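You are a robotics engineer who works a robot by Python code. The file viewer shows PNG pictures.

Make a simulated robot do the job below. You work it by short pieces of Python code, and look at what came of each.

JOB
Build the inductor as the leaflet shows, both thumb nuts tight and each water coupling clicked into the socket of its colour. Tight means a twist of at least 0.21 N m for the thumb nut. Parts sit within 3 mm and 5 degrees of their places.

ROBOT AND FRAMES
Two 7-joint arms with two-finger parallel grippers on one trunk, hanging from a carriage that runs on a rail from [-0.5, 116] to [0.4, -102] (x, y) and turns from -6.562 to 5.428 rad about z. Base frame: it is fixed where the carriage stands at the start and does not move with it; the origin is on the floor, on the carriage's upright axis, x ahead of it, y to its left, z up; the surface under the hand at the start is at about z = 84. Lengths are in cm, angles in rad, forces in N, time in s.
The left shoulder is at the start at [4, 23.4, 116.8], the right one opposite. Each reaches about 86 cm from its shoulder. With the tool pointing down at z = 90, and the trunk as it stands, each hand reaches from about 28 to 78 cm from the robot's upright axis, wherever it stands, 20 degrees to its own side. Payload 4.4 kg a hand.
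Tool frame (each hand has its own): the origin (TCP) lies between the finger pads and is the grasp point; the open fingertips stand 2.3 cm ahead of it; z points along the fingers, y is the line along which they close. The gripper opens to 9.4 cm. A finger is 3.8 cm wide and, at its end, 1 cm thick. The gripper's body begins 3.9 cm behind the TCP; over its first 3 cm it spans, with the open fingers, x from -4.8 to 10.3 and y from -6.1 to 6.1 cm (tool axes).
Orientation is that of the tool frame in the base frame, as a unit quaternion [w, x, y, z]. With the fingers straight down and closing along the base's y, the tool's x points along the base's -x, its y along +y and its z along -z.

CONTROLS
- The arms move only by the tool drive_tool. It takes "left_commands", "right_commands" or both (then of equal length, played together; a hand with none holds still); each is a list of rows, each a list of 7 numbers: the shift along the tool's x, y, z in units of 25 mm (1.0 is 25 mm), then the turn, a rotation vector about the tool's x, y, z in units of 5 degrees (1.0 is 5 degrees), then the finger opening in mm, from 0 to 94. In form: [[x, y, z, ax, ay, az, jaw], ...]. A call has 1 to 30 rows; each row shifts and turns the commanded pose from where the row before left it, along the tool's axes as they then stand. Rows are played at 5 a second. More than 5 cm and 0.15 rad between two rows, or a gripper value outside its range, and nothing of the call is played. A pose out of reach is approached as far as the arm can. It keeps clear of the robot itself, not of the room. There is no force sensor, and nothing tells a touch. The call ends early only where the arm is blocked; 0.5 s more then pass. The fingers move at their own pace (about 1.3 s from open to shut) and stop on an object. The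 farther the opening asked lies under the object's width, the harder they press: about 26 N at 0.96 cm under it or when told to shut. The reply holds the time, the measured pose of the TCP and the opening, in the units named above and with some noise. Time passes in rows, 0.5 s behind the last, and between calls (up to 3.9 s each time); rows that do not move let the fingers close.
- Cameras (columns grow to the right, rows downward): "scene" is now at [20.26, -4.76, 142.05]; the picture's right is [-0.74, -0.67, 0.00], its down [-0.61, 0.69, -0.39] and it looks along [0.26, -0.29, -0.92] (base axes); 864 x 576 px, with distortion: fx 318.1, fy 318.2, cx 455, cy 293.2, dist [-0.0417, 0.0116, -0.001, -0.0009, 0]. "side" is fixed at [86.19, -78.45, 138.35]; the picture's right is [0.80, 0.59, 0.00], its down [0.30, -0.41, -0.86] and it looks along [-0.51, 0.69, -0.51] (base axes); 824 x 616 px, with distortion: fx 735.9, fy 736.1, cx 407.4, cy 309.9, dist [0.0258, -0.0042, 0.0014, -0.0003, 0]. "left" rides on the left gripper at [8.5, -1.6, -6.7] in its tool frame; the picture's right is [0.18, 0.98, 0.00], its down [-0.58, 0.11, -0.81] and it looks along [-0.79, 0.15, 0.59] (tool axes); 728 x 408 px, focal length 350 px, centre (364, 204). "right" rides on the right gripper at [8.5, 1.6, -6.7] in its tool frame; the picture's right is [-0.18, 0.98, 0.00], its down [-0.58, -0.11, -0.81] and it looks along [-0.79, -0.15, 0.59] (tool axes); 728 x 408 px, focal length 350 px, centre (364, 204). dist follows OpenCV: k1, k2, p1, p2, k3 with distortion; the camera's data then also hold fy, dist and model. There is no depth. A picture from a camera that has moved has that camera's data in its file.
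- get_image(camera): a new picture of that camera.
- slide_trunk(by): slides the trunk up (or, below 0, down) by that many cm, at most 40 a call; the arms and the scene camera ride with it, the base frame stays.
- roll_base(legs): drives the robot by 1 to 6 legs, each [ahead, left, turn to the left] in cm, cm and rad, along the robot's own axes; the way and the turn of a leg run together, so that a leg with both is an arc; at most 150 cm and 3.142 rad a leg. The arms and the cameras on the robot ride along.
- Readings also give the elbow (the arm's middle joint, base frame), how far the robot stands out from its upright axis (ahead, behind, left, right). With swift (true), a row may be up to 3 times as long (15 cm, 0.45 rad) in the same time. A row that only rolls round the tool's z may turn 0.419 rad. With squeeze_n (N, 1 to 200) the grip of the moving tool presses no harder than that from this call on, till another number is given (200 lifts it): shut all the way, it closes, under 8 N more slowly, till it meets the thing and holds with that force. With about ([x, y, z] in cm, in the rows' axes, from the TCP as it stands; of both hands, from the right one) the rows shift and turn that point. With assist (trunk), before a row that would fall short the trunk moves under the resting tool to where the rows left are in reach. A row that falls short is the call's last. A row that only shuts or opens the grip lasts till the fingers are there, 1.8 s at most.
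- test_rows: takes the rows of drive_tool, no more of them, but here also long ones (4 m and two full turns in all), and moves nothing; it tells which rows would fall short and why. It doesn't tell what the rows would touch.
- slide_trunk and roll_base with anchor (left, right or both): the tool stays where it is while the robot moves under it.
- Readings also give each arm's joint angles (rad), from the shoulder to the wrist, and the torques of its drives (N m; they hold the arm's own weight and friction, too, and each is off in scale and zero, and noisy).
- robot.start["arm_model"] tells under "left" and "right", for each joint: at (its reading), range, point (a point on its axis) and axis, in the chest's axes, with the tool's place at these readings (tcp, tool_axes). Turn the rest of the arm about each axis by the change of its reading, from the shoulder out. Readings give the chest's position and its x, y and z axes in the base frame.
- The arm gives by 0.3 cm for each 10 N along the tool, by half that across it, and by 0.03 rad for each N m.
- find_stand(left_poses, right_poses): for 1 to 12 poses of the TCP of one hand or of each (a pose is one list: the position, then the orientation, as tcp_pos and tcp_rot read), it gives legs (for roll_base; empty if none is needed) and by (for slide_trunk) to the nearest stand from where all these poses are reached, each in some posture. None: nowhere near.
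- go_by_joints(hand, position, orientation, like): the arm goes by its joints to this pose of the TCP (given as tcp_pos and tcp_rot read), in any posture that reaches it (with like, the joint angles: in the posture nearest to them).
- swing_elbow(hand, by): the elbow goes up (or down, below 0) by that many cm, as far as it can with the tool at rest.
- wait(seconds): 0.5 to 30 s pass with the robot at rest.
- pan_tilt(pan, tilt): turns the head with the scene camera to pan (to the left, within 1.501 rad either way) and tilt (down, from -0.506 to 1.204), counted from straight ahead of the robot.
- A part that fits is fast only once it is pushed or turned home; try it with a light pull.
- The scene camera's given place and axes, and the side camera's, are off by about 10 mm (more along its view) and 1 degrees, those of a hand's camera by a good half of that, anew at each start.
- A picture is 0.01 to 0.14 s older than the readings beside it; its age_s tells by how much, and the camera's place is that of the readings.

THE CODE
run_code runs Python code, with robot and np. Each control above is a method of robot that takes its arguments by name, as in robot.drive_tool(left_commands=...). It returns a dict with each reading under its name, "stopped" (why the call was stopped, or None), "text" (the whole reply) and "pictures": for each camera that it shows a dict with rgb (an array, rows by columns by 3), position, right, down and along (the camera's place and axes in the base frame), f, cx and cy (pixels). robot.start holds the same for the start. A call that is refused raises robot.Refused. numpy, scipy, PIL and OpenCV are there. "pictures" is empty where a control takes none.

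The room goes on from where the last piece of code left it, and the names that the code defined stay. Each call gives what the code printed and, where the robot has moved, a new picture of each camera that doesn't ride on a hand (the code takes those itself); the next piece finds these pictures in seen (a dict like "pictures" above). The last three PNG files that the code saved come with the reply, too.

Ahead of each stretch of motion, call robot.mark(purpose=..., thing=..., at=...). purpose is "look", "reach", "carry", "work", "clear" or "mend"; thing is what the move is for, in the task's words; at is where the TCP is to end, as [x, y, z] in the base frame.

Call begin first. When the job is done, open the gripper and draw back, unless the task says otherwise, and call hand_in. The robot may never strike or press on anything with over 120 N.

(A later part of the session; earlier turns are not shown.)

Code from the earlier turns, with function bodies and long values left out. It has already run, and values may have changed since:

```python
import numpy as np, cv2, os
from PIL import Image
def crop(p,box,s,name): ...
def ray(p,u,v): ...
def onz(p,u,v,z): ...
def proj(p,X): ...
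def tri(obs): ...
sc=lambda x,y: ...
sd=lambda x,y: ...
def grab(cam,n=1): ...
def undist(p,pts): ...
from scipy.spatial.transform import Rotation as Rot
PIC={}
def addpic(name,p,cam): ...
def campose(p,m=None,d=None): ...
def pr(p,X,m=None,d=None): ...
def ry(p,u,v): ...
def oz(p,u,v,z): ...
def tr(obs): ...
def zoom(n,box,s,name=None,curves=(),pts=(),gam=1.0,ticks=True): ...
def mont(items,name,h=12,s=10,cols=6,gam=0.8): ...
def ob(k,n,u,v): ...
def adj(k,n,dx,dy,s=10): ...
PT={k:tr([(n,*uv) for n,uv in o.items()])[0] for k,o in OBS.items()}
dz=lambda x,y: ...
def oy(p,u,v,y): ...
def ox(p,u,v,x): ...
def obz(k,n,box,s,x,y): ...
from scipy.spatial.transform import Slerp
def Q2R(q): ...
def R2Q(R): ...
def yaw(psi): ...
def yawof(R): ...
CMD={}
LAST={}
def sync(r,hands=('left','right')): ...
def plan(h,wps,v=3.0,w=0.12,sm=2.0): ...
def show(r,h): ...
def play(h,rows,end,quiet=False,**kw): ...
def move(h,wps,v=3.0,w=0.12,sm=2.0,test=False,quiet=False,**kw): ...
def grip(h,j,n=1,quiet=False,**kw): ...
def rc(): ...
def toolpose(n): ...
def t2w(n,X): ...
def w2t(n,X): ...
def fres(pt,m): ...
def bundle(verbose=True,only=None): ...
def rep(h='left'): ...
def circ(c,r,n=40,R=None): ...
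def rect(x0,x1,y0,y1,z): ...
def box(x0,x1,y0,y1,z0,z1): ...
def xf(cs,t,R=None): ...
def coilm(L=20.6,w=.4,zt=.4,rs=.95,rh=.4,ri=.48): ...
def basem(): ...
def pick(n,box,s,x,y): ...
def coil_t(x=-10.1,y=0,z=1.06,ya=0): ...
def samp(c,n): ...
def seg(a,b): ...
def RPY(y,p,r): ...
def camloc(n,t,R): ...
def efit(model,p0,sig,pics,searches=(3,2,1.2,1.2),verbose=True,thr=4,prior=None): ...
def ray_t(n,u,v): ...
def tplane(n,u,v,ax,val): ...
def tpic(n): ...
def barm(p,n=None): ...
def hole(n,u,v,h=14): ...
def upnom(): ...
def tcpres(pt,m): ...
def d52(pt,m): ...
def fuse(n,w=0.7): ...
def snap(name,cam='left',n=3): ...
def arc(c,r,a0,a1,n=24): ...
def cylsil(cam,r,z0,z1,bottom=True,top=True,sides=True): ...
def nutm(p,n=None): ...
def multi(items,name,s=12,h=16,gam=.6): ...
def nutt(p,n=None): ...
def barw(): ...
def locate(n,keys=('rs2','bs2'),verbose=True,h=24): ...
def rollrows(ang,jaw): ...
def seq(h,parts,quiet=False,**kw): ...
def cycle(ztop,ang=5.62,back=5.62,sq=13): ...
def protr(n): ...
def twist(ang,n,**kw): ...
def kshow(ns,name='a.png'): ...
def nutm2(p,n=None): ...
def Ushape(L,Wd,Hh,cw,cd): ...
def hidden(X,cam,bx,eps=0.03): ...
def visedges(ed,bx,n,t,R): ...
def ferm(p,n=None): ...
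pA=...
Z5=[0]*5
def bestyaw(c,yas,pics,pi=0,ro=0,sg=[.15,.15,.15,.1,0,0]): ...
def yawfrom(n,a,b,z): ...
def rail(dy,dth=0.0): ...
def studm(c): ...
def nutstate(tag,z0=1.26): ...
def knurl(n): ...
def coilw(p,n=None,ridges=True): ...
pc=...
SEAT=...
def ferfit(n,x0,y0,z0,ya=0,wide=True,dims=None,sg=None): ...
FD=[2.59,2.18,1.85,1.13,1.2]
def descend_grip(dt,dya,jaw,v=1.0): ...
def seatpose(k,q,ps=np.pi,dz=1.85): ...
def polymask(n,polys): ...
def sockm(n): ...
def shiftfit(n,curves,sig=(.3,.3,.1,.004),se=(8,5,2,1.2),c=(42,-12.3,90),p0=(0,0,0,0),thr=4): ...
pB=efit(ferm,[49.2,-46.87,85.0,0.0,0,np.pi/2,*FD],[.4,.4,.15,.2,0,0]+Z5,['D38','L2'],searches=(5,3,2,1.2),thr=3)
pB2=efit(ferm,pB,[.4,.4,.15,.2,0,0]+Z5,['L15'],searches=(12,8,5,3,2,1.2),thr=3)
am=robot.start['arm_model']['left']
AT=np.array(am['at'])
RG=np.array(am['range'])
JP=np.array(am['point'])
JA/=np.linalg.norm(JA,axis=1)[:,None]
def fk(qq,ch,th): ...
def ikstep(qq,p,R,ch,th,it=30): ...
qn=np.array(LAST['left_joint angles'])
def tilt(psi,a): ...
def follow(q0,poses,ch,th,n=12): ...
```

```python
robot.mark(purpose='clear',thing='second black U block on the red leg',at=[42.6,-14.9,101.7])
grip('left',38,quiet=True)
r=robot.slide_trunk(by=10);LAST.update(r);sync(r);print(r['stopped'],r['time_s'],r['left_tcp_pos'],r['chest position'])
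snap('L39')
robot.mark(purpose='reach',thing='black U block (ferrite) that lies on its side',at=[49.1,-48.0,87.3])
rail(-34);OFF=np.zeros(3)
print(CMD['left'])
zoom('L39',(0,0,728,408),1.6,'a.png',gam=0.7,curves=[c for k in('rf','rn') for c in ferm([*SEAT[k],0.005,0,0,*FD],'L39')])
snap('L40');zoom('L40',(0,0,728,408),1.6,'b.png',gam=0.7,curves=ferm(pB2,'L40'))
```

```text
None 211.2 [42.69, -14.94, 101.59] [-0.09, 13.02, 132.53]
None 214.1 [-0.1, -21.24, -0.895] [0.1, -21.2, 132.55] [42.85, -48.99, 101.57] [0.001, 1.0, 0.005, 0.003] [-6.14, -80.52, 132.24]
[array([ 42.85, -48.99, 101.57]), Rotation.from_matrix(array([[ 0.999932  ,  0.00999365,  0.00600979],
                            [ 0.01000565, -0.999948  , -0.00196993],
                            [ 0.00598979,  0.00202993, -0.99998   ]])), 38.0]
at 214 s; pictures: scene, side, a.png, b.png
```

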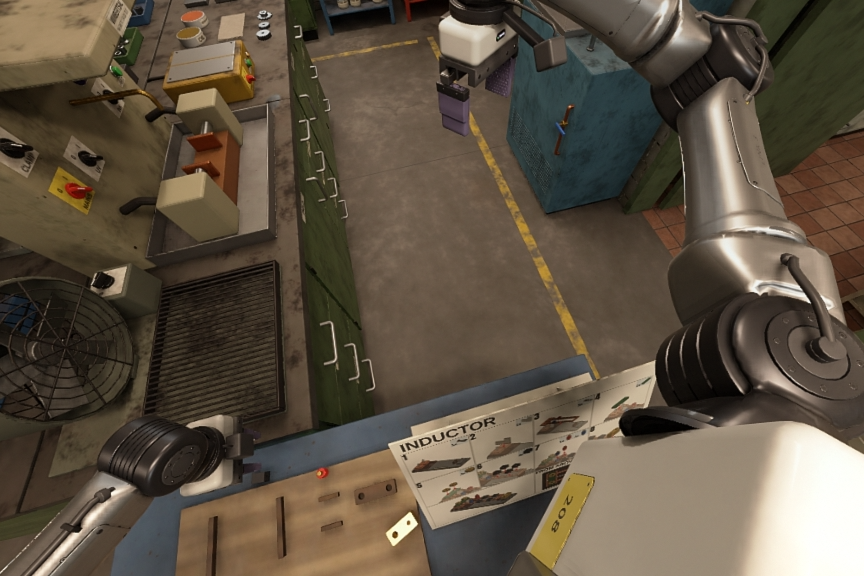

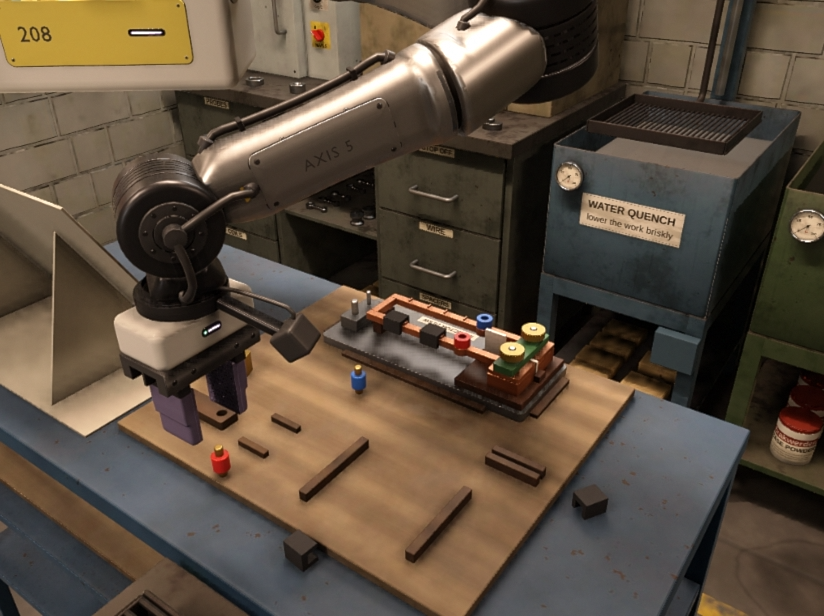

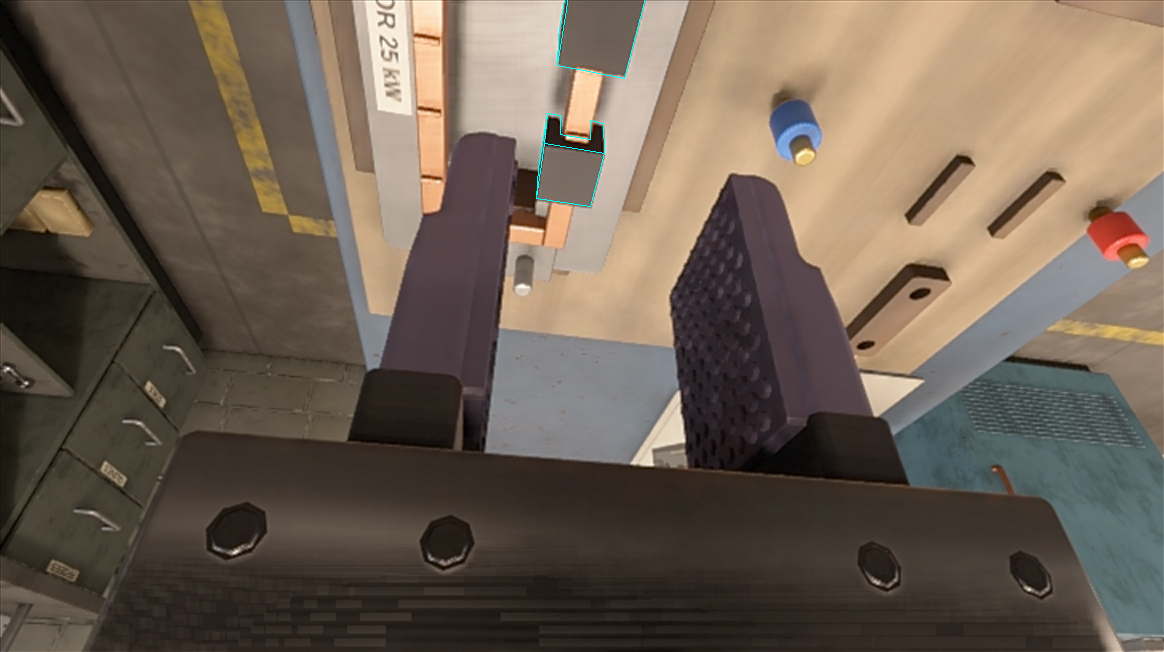

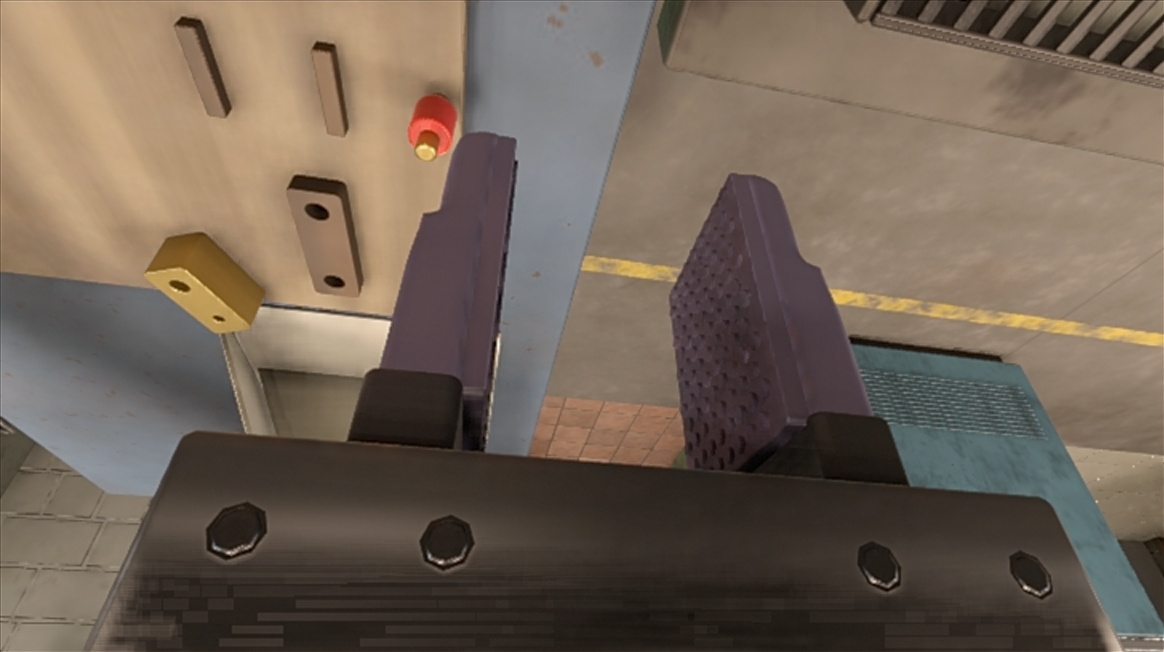

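```python
Rk=tilt(-np.pi/2-0.11,-np.pi/4)
CB=np.array([49.18,-46.86,86.09]);GT=np.array([-0.25,0,1.6])
pk=CB-Rk.apply(GT);pre=pk-Rk.apply([0,0,2.6])
wps=[(pre-Rk.apply([0,0,2.5])+[0,0,1.0],Rk,40,2.0),(pre,None,40,1.5)]
t=move('left',wps,w=0.14,test=True)
if 'every row' in t['text']:
    r=move('left',wps,w=0.14)
    snap('L41');snap('D41','side')
    zoom('L41',(200,0,560,270),3,'a.png',curves=ferm(pB2,'L41'),gam=0.6)
    zoom('L41',(0,0,728,408),1.5,'b.png')
```

```text
16 every row is in reach
t=217.8 stop=None tcp=[ 48.89 -49.76  89.36] yaw=-1.6817 err=[ 0.02 -0.12  0.12] rerr=[0.0045 0.0029 0.0025] gap=4.06 q=[1.201, 0.218, -1.939, 0.88, 1.527, -1.787, -0.04] tq=[22.08, -0.18, 3.99, -0.22, -0.06, -0.84, -0.07] elbow=[46.41, -33.46, 118.48] chest=[0.17, -21.12, 132.87]
at 218 s; pictures: scene, side, a.png, b.png
```

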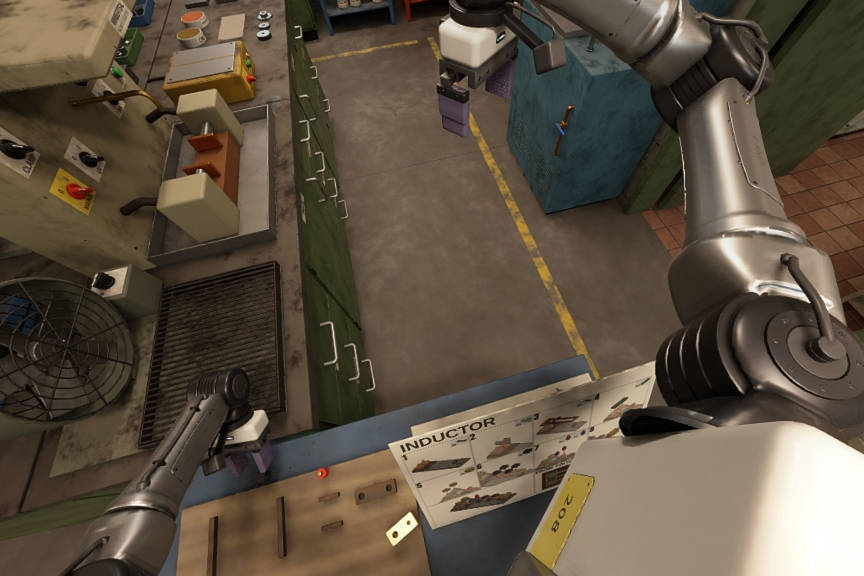

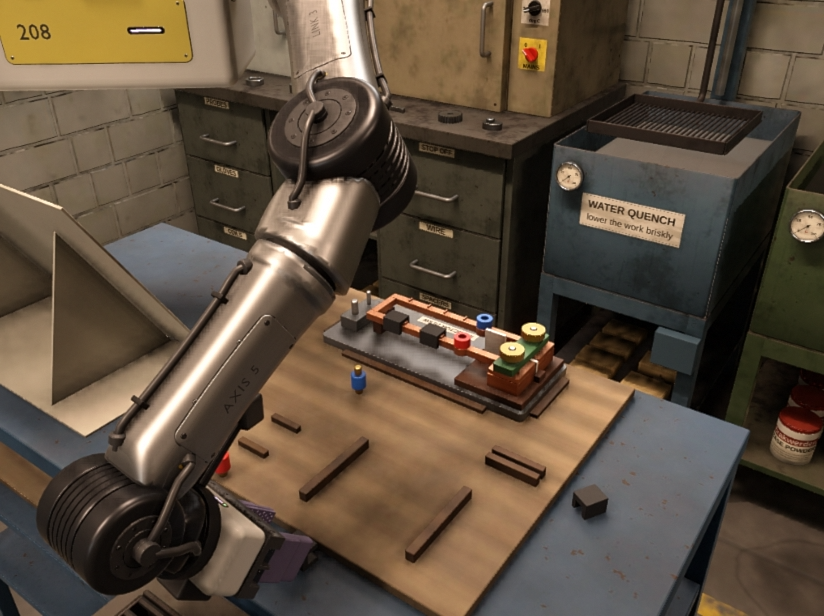

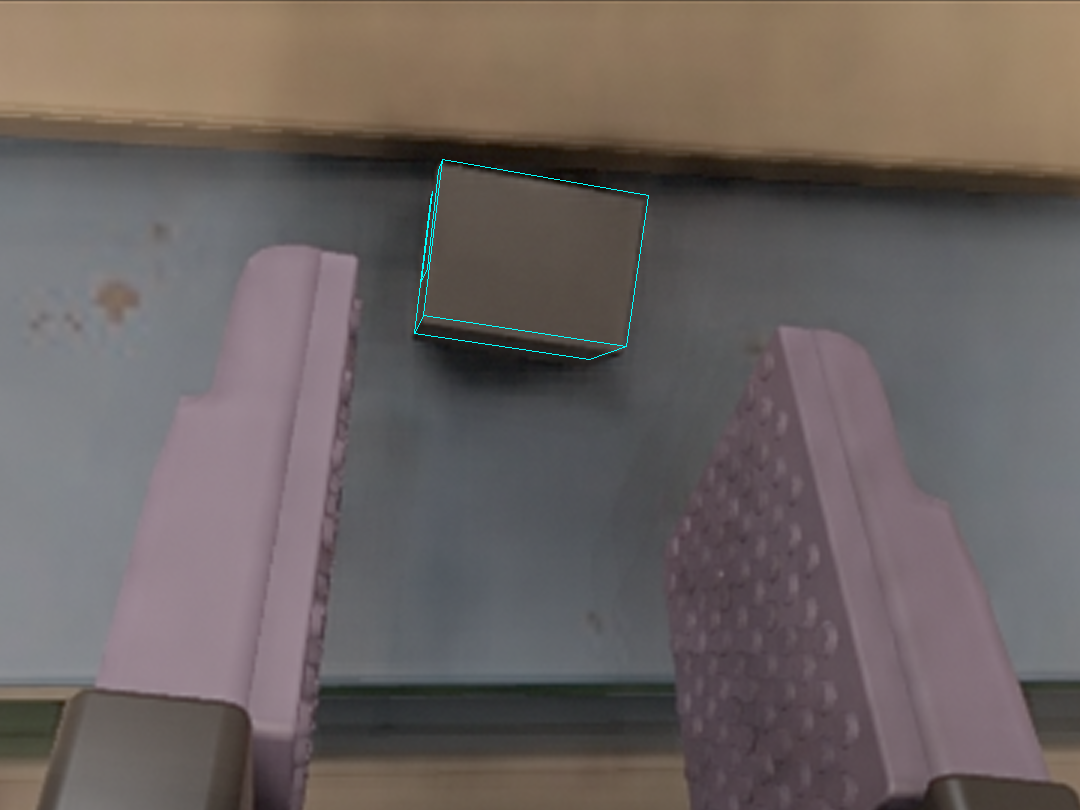

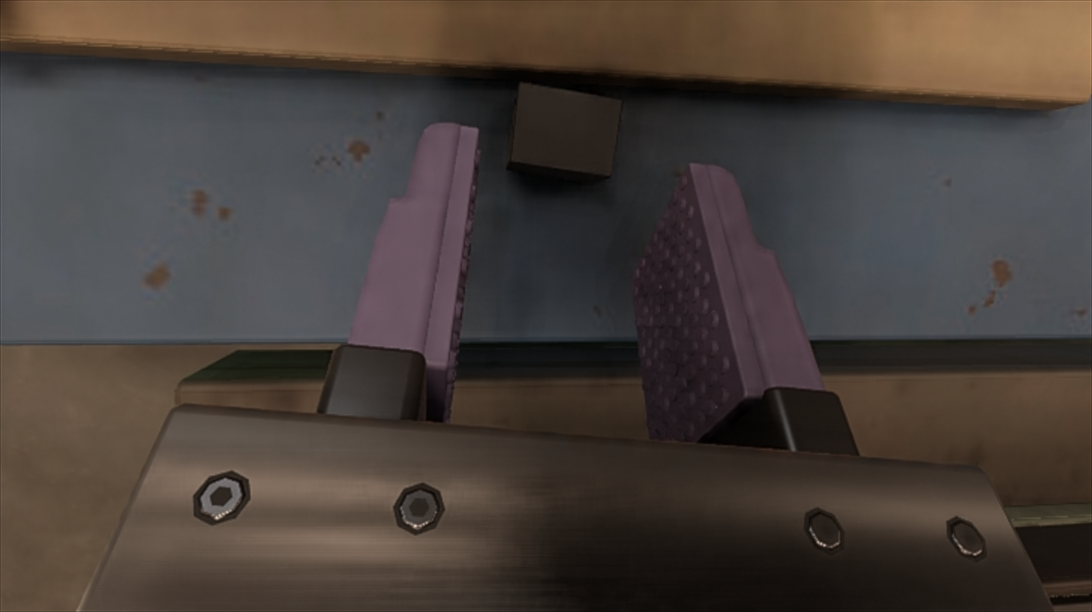

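```python
pB3=efit(ferm,pB2,[.3,.3,.08,.05,0,0]+Z5,['L41'],searches=(4,3,2,1.2),thr=2)
Rb=RPY(*pB3[3:6]);corner=pB3[:3]+Rb.apply([0,1.09,0]);ct=w2t('L41',corner);print(corner,ct)
Rt,tt=toolpose('L41');Rbt=Rot.from_matrix(Rt).inv()*Rb;print(Rbt.as_matrix().round(3))
zoom('L41',(300,30,460,150),6,'a.png',curves=ferm(pB3,'L41'),gam=0.6)
```

```text
fit [49.162, -46.941, 85.143, -0.105, 0.0, 1.571, 2.59, 2.18, 1.85, 1.13, 1.2] n 245 med px 0.25
[ 49.16246427 -46.94134889  86.23319977] [-0.27907247 -0.00568934  4.19554565]
[[ 0.004  0.709 -0.705]
 [ 1.    -0.003  0.003]
 [ 0.    -0.705 -0.709]]
at 218 s; pictures: a.png
```

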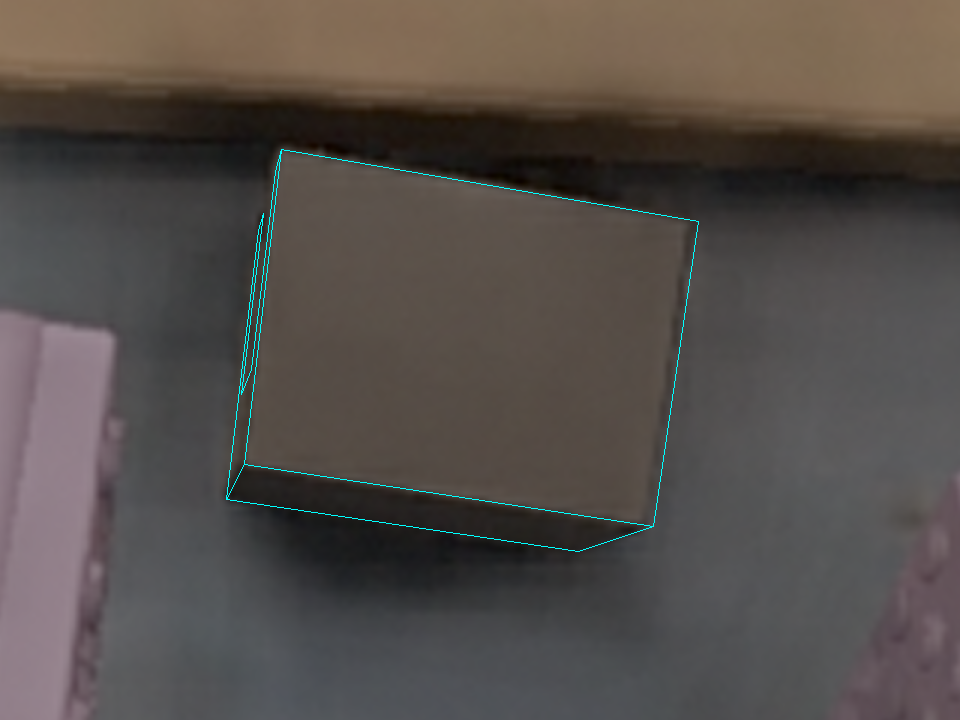

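```python
r=descend_grip([-0.05,0,2.66],0,40)
snap('L42')
def cornm(p,n=None):
    # block in the tool frame, given by its gripped corner and a small turn from the nominal 45 deg pose
    R=Rot.from_rotvec(p[3:6])*RB0;o=np.array(p[:3])-R.apply([0,1.09,0]);ed,bx=Ushape(*FD)
    return xf(visedges(ed,bx,n,o,R),o,R)
s=np.sqrt(.5);RB0=Rot.from_matrix([[0,s,-s],[1,0,0],[0,-s,-s]])
qb=efit(cornm,[-0.25,0,1.58,0,0,0],[.2,.1,.2,.005,.02,.005],[tpic('L42')],searches=(4,3,2,1.2),thr=2)
zoom('L42t',(280,70,480,220),5,'a.png',curves=cornm(qb,'L42t'),gam=0.6)
```

```text
t=219.6 stop=None tcp=[ 49.15 -47.69  87.38] yaw=-1.6817 err=[0.07 0.11 0.06] rerr=[0.0045 0.0029 0.0025] gap=2.53 q=[1.189, 0.248, -1.981, 0.918, 1.541, -1.74, -0.023] tq=[21.83, 0.24, 5.16, -0.62, 0.07, -0.72, -0.07] elbow=[47.04, -32.56, 117.88] chest=[0.07, -21.29, 132.64]
fit [-0.319, 0.033, 1.573, -0.048, 0.007, -0.066] n 220 med px 0.34
at 220 s; pictures: scene, side, a.png
```

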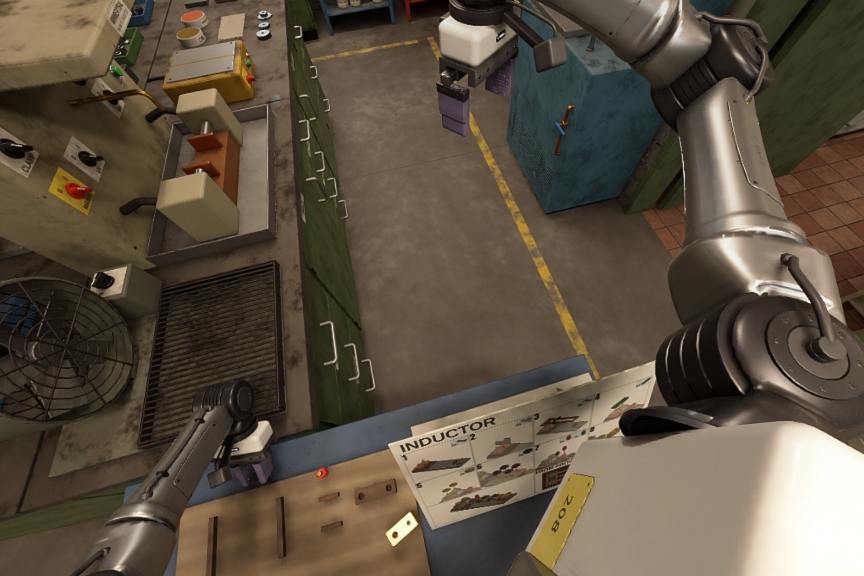

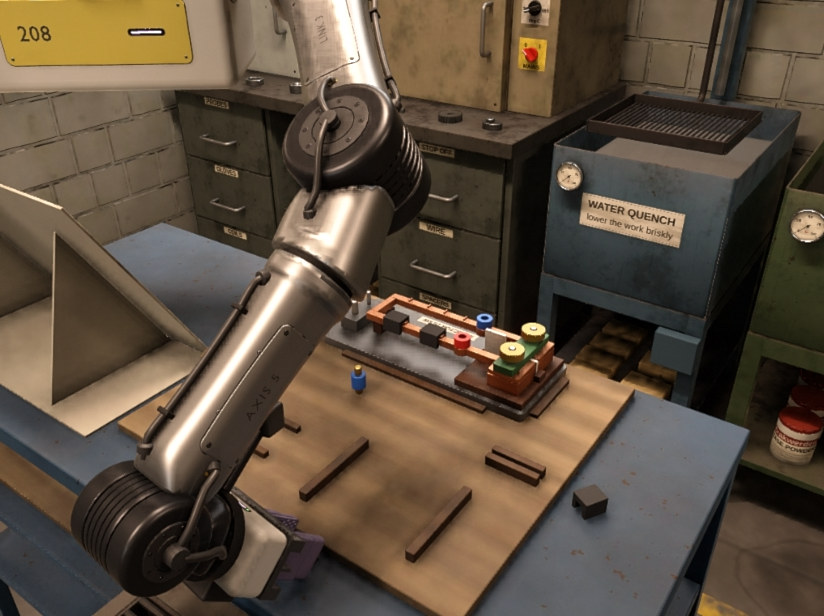

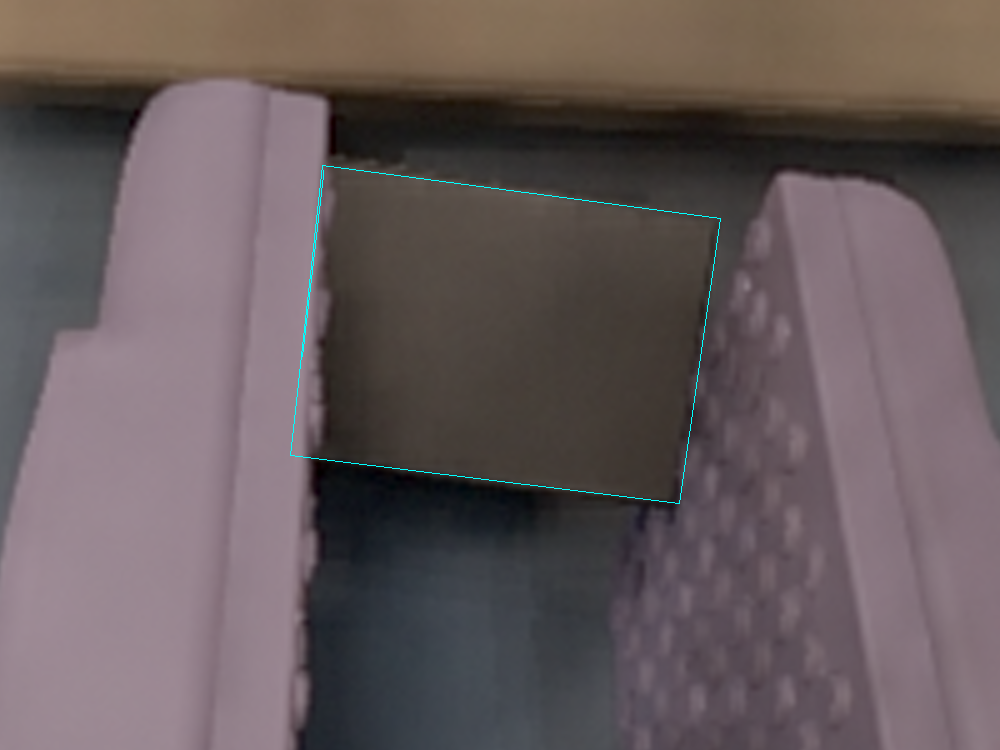

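```python
qb0=efit(cornm,[-0.25,0,1.58,0,0,0],[.2,.1,.2,0,0.02,0],['L42t'],searches=(4,3,2,1.2),thr=2)
a=zoom('L42t',(320,85,440,185),5,curves=cornm(qb0,'L42t'),gam=0.45);b=zoom('L42t',(320,85,440,185),5,gam=0.45)
W=Image.new('RGB',(1200,500));W.paste(a,(0,0));W.paste(b,(600,0));W.save('a.png')
snap('D42','side');zoom('D42',(250,490,350,590),9,'b.png',gam=0.5,curves=ferm(pB,'D42'))
```

```text
fit [-0.312, 0.04, 1.565, 0.0, 0.002, 0.0] n 177 med px 0.35
at 220 s; pictures: a.png, b.png
```

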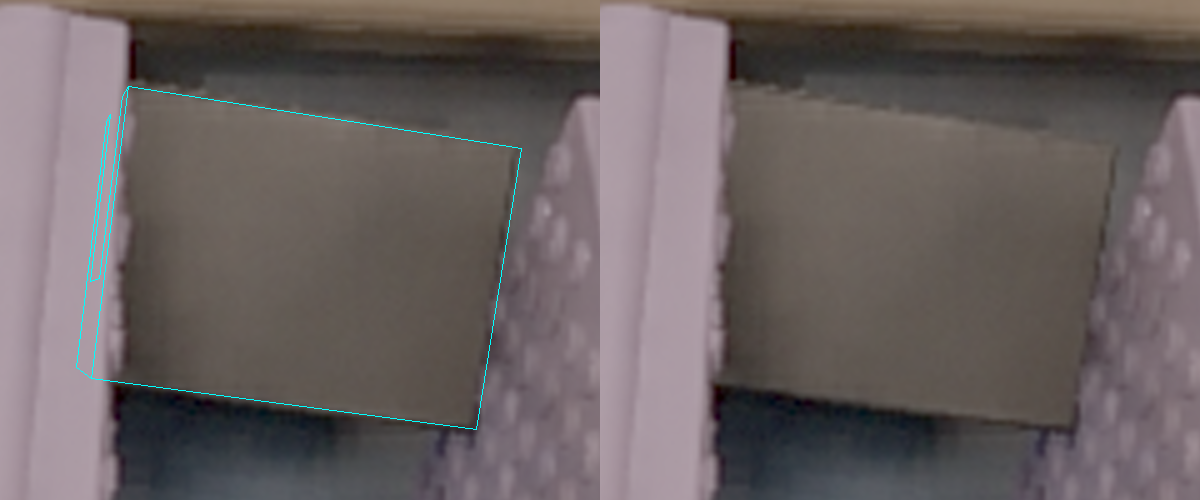

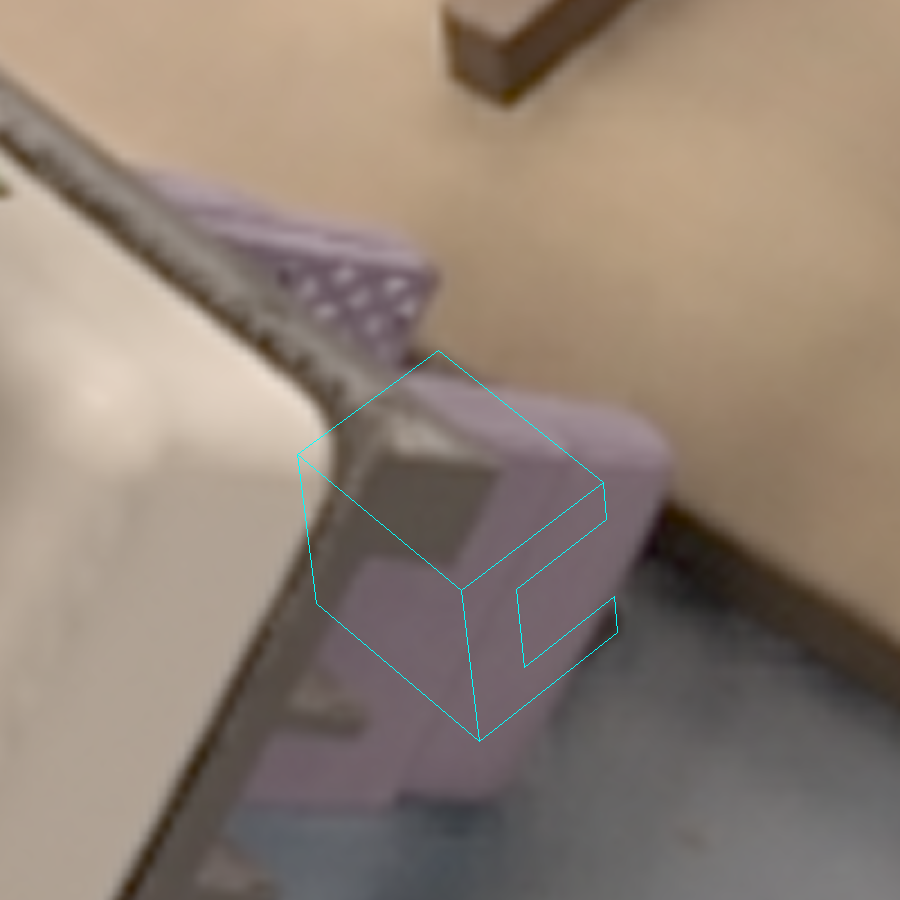

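```python
c0=CMD['left'][0].copy()
robot.mark(purpose='carry',thing='third black U block (ferrite) onto the blue leg',at=[37.1,-7.4,91.7])
wps=[(c0+[0,-0.25,2.2],None,None,1.1),(np.array([46.0,-44.0,95.5]),tilt(-np.pi/2-0.06,-0.4),None,2.2),(np.array([42.0,-38.0,98.0]),tilt(-np.pi/2,0.0),None,2.4)]
r=move('left',wps,w=0.11)
snap('L43');qb1=efit(cornm,qb0,[.2,.1,.2,0,0.1,0],[tpic('L43')],searches=(4,3,2,1.2),thr=2)
zoom('L43t',(280,70,480,220),5,'a.png',curves=cornm(qb1,'L43t'),gam=0.6)
snap('D43','side');X=t2w('L43',qb1[:3]);u,v=pr('D43',X)[0].astype(int)
zoom('D43',(u-40,v-40,u+40,v+40),10,'b.png',gam=0.5,curves=[t2w('L43',c) for c in cornm(qb1)])
```

```text
t=222.6 stop=None tcp=[ 41.99 -37.95  98.2 ] yaw=-1.5680 err=[-0.01  0.05  0.2 ] rerr=[0.0028 0.0028 0.0028] gap=2.53 q=[1.321, 0.913, -1.854, 2.129, 1.171, -1.257, 0.637] tq=[15.14, 1.69, 6.39, 2.5, -0.04, -0.1, 0.01] elbow=[57.82, -11.67, 125.47] chest=[0.06, -21.29, 132.66]
fit [-0.048, 0.137, 1.291, 0.0, -0.034, 0.0] n 243 med px 0.29
at 223 s; pictures: scene, side, a.png, b.png
```

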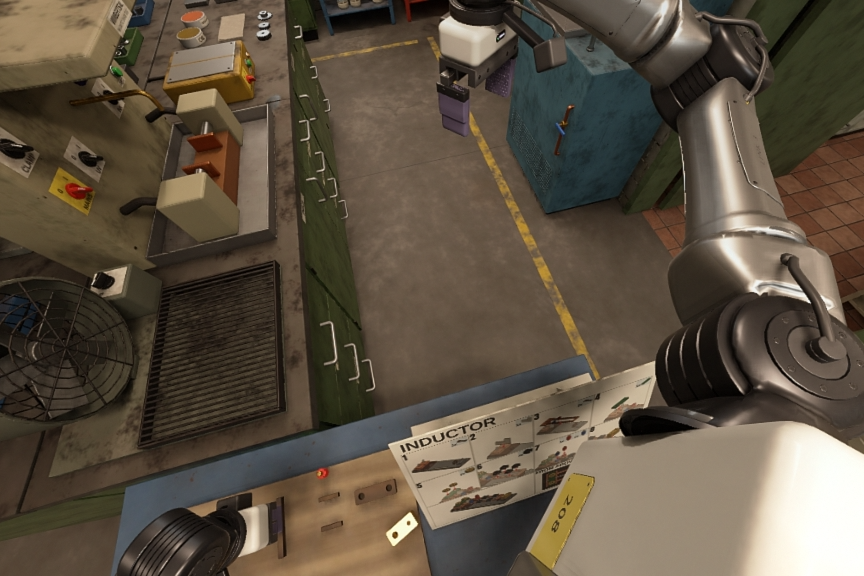

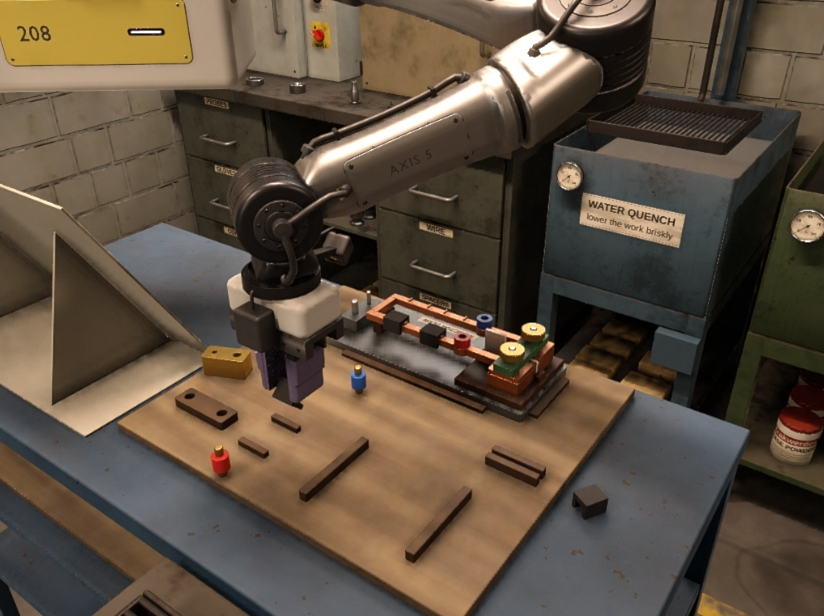

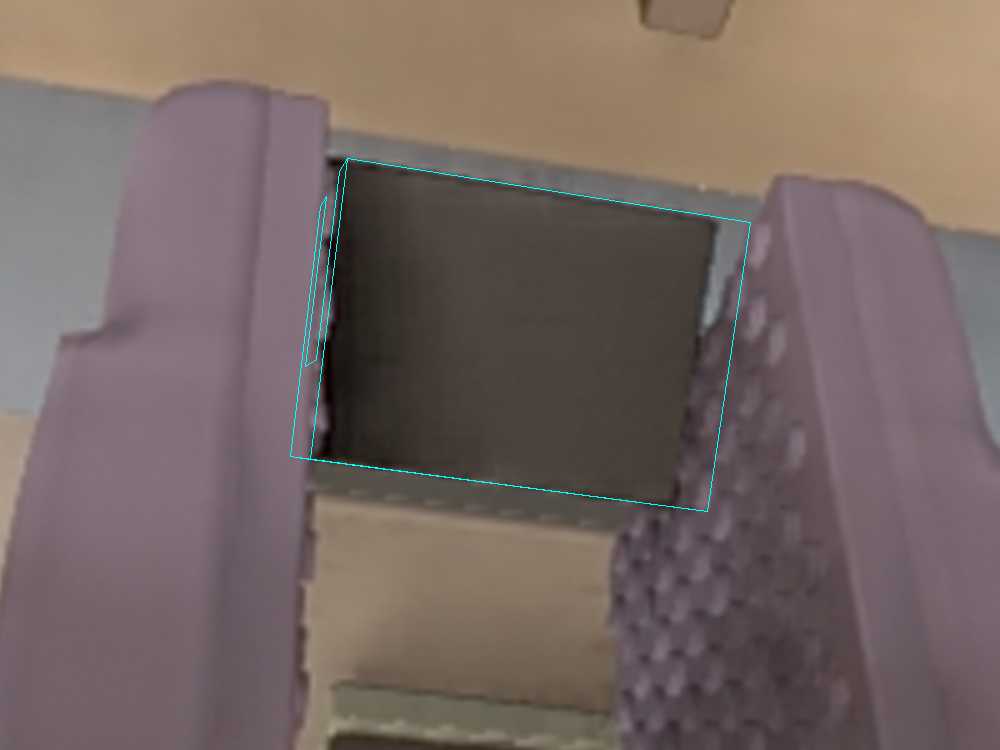

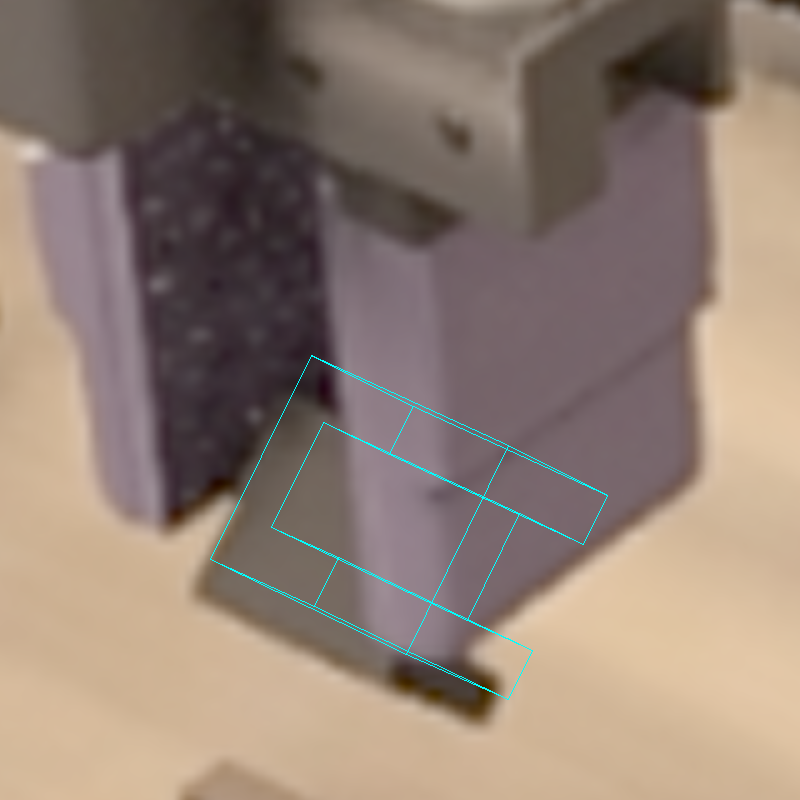

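```python
qb1=efit(cornm,qb0,[.05,0.0,.05,0,0.03,0],['L43t'],searches=(1.5,1.2),thr=3)
a=zoom('L43t',(320,85,440,185),5,curves=cornm(qb0,'L43t'),gam=0.45);b=zoom('L43t',(320,85,440,185),5,curves=cornm(qb1,'L43t'),gam=0.45)
W=Image.new('RGB',(1200,500));W.paste(a,(0,0));W.paste(b,(600,0));W.save('a.png')
def fingers(g):
    cs=[]
    for s_ in(-1,1):cs+=[np.array([[-1.86,s_*g/2,-2.85],[-1.86,s_*g/2,2.29],[1.86,s_*g/2,2.29],[1.86,s_*g/2,-2.85]])]
    return cs
zoom('D43',(u-40,v-40,u+40,v+40),10,'b.png',gam=0.5,curves=[t2w('L43',c) for c in cornm(qb0)+fingers(2.55)])
```

```text
fit [-0.274, 0.04, 1.549, 0.0, 0.043, 0.0] n 136 med px 0.31
at 223 s; pictures: a.png, b.png
```

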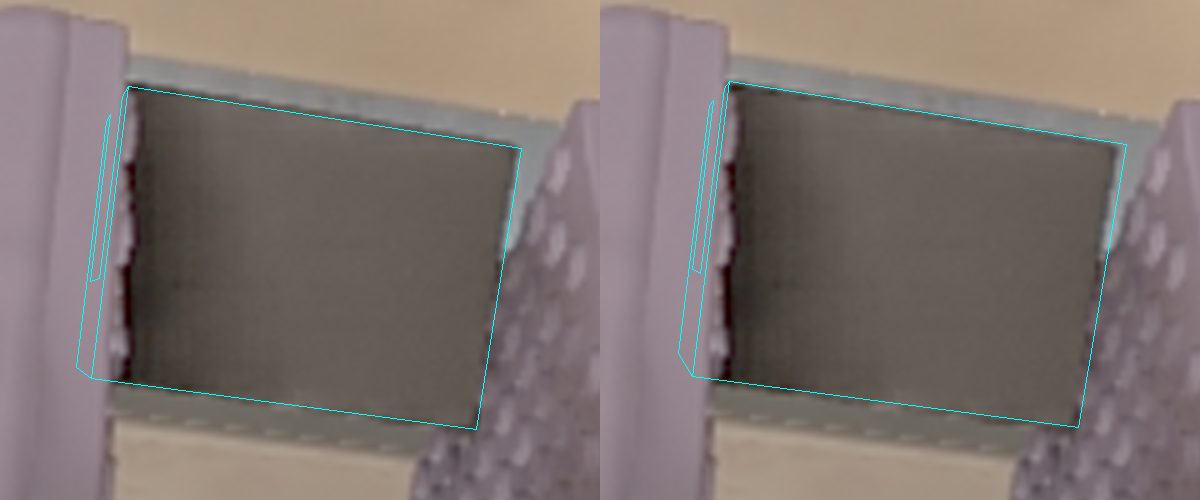

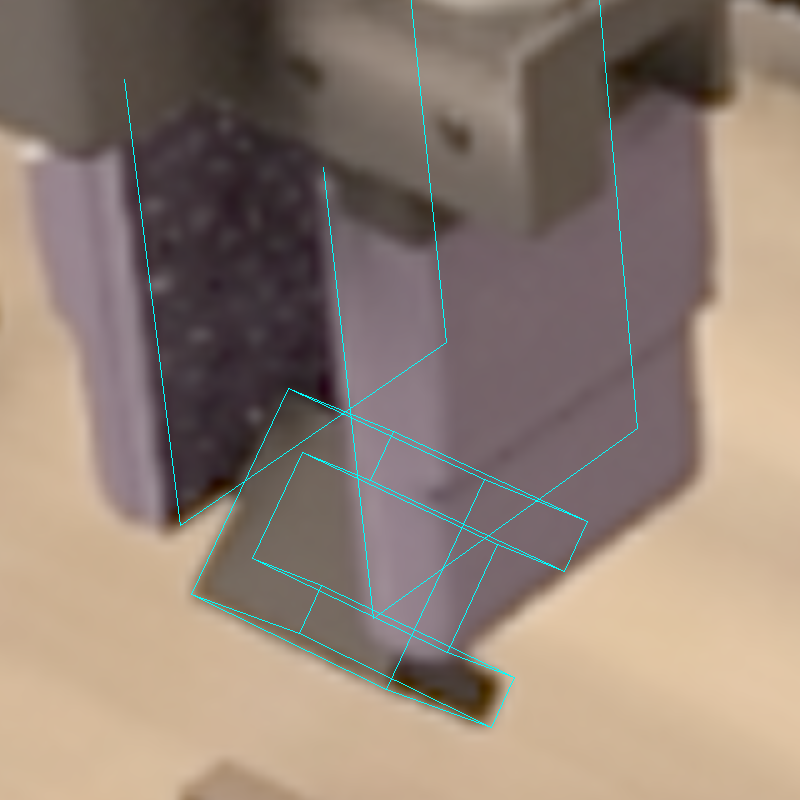

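```python
rail(20)
qb=qb0.copy();Rl=Rot.from_euler('z',0.005)*RB0.inv()
pl=SEAT['bf']+Rot.from_euler('z',0.005).apply([0,1.09,0])-Rl.apply(qb[:3]);print(pl,Rl.as_matrix().round(2))
wps=[(pl+[0.3,-1.0,4.2],Rl,None,2.2),(pl+[0,0,3.0],None,None,1.3),(pl+[0,0,1.9],None,None,1.0)]
t=move('left',wps,w=0.11,test=True)
if 'every row' in t['text']:
    r=move('left',wps,w=0.11)
    snap('L44');snap('D44','side');snap('S44','scene')
    zoom('L44',(0,0,728,408),1.6,'a.png',gam=0.7,curves=coilw(pc)+sockm(0)+[t2w('L44',c) for c in cornm(qb)])
    X=t2w('L44',qb[:3]);u,v=pr('D44',X)[0].astype(int)
    zoom('D44',(u-50,v-30,u+50,v+50),10,'b.png',gam=0.6,curves=[t2w('L44',c) for c in cornm(qb)]+coilw(pc))
```

```text
None 224.7 [-0.3, -1.55, -0.898] [-0.05, -1.25, 132.69] [41.86, -18.07, 98.06] [-0.002, 0.706, 0.708, 0.0] [-6.41, -60.4, 132.26]
[37.03813892 -7.34983766 91.65701541] [[-0.    1.    0.  ]
 [ 0.71  0.   -0.71]
 [-0.71 -0.   -0.71]]
12 every row is in reach
t=227.3 stop=None tcp=[37.15 -7.17 93.41] yaw=-1.5652 err=[ 0.11  0.18 -0.15] rerr=[-0.0045  0.0016 -0.0011] gap=2.53 q=[0.665, 1.318, -1.77, 2.365, -0.347, -0.62, 1.312] tq=[6.02, 9.21, 3.28, 5.04, -0.38, 0.13, -0.09] elbow=[53.01, 26.67, 122.64] chest=[0.01, -1.32, 132.72]
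at 227 s; pictures: scene, side, a.png, b.png
```

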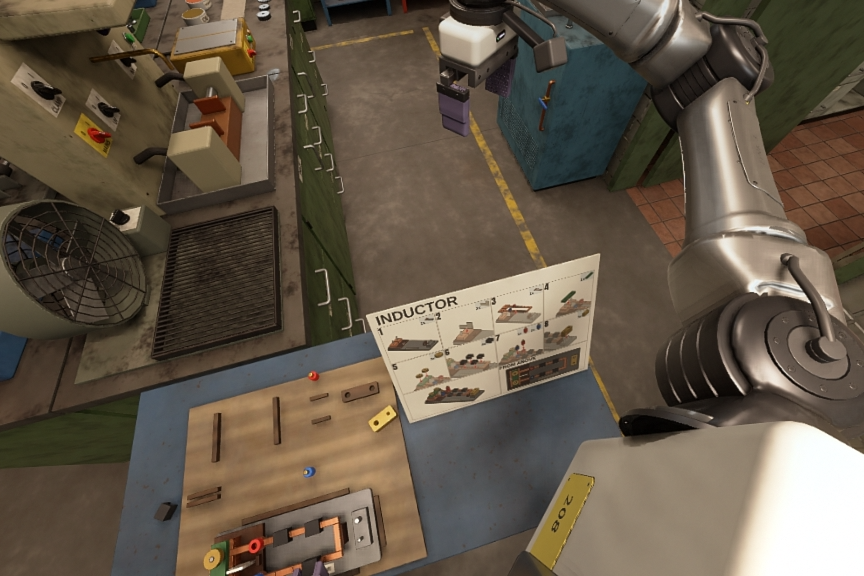

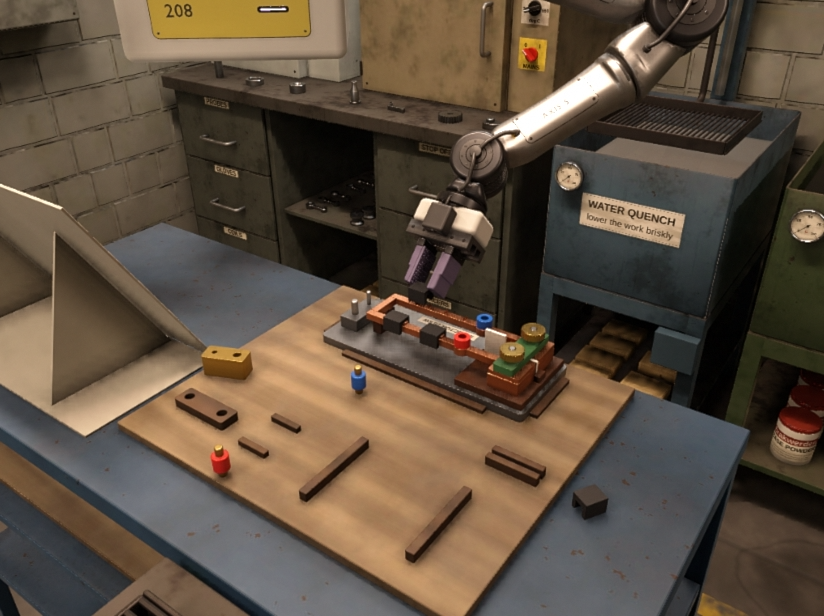

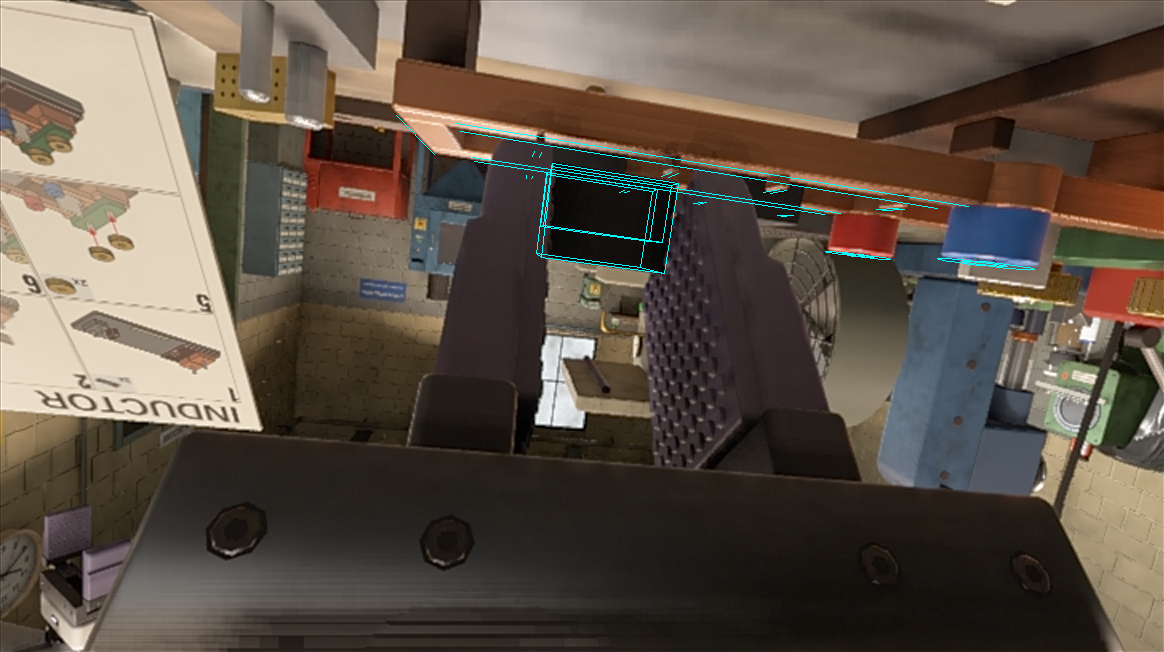

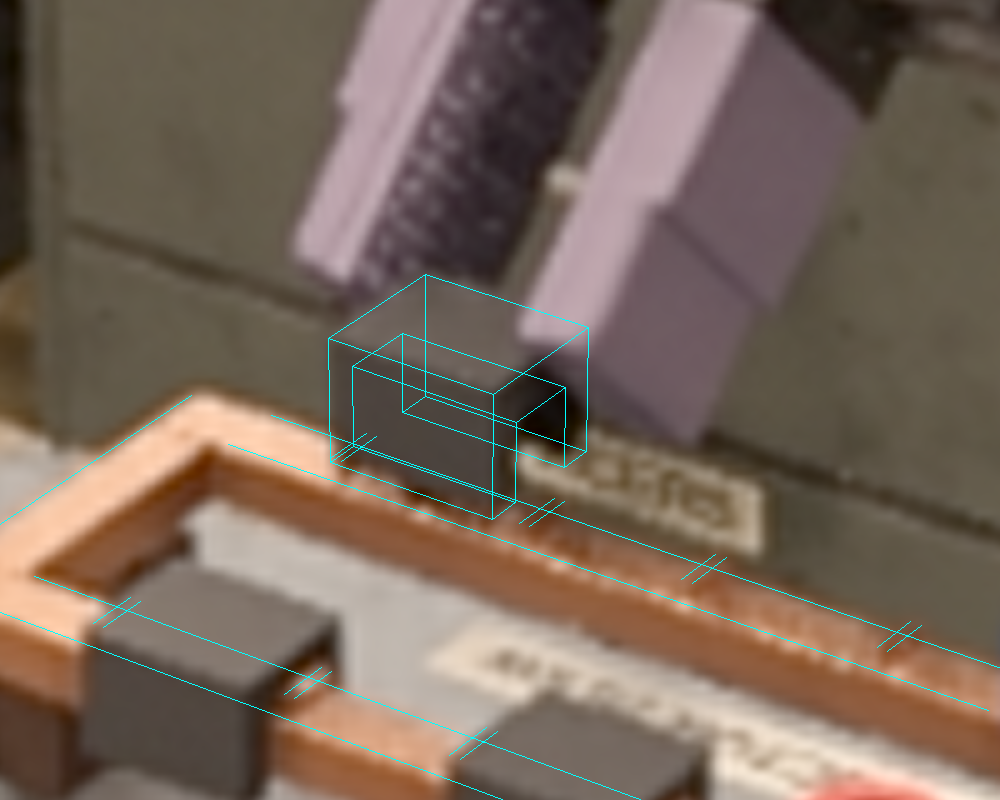

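```python
Rw=Rot.from_matrix(toolpose('L44')[0])*RB0;ow=t2w('L44',qb[:3])-Rw.apply([0,1.09,0]);print('by readings',ow-SEAT['bf'],Rw.as_euler('ZYX'))
snap('D44','side',6)
seated=[efit(ferm,[*SEAT[k],0.005,0,0,*FD],[.2,.2,0,0,0,0]+Z5,['D44'],searches=(2,1.2),thr=2) for k in('rf','rn')]
print([ (s_[:3]-SEAT[k]).round(2) for s_,k in zip(seated,('rf','rn'))])
m=np.ones((616,824),np.uint8);o=np.array([u-50,v-30])
cv2.fillPoly(m,[np.int32(np.array([(290,255),(400,0),(900,0),(700,450),(560,385),(515,335),(545,250),(440,270),(350,305)])/10+o)],0);PIC['D44']['mask']=m>0
hb=efit(ferm,[*ow,0.005,0,0,*FD],[.2,.2,0,0,0,0]+Z5,['D44'],searches=(2,1.2),thr=2);print(hb[:3]-SEAT['bf'])
zoom('D44',(u-50,v-30,u+50,v+50),10,'b.png',gam=0.5,curves=ferm(hb,'D44')+ferm(seated[0],'D44')+ferm(seated[1],'D44'))
zoom('L44',(130,0,430,190),4,'a.png',gam=0.5,curves=coilw(pc)+[circ(PT['pinbig'],.4),circ(PT['pinsm'],.3)])
zoom('L44',(400,30,700,220),4,'c.png',gam=0.5,curves=coilw(pc)+sockm(0))
```

```text
by readings [0.08428764 0.13967302 1.7618579 ] [ 0.00479811 -0.00103992 -0.0039164 ]
fit [37.123, -14.972, 90.771, 0.005, 0.0, 0.0, 2.59, 2.18, 1.85, 1.13, 1.2] n 81 med px 0.13
fit [42.721, -14.902, 90.769, 0.005, 0.0, 0.0, 2.59, 2.18, 1.85, 1.13, 1.2] n 84 med px 0.19
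[array([ 0.01, -0.01,  0.  ]), array([0.1 , 0.04, 0.  ])]
fit [37.123, -9.541, 92.533, 0.005, 0.0, 0.0, 2.59, 2.18, 1.85, 1.13, 1.2] n 63 med px 0.17
[0.03297479 0.22575576 1.7618579 ]
at 227 s; pictures: b.png, a.png, c.png
```

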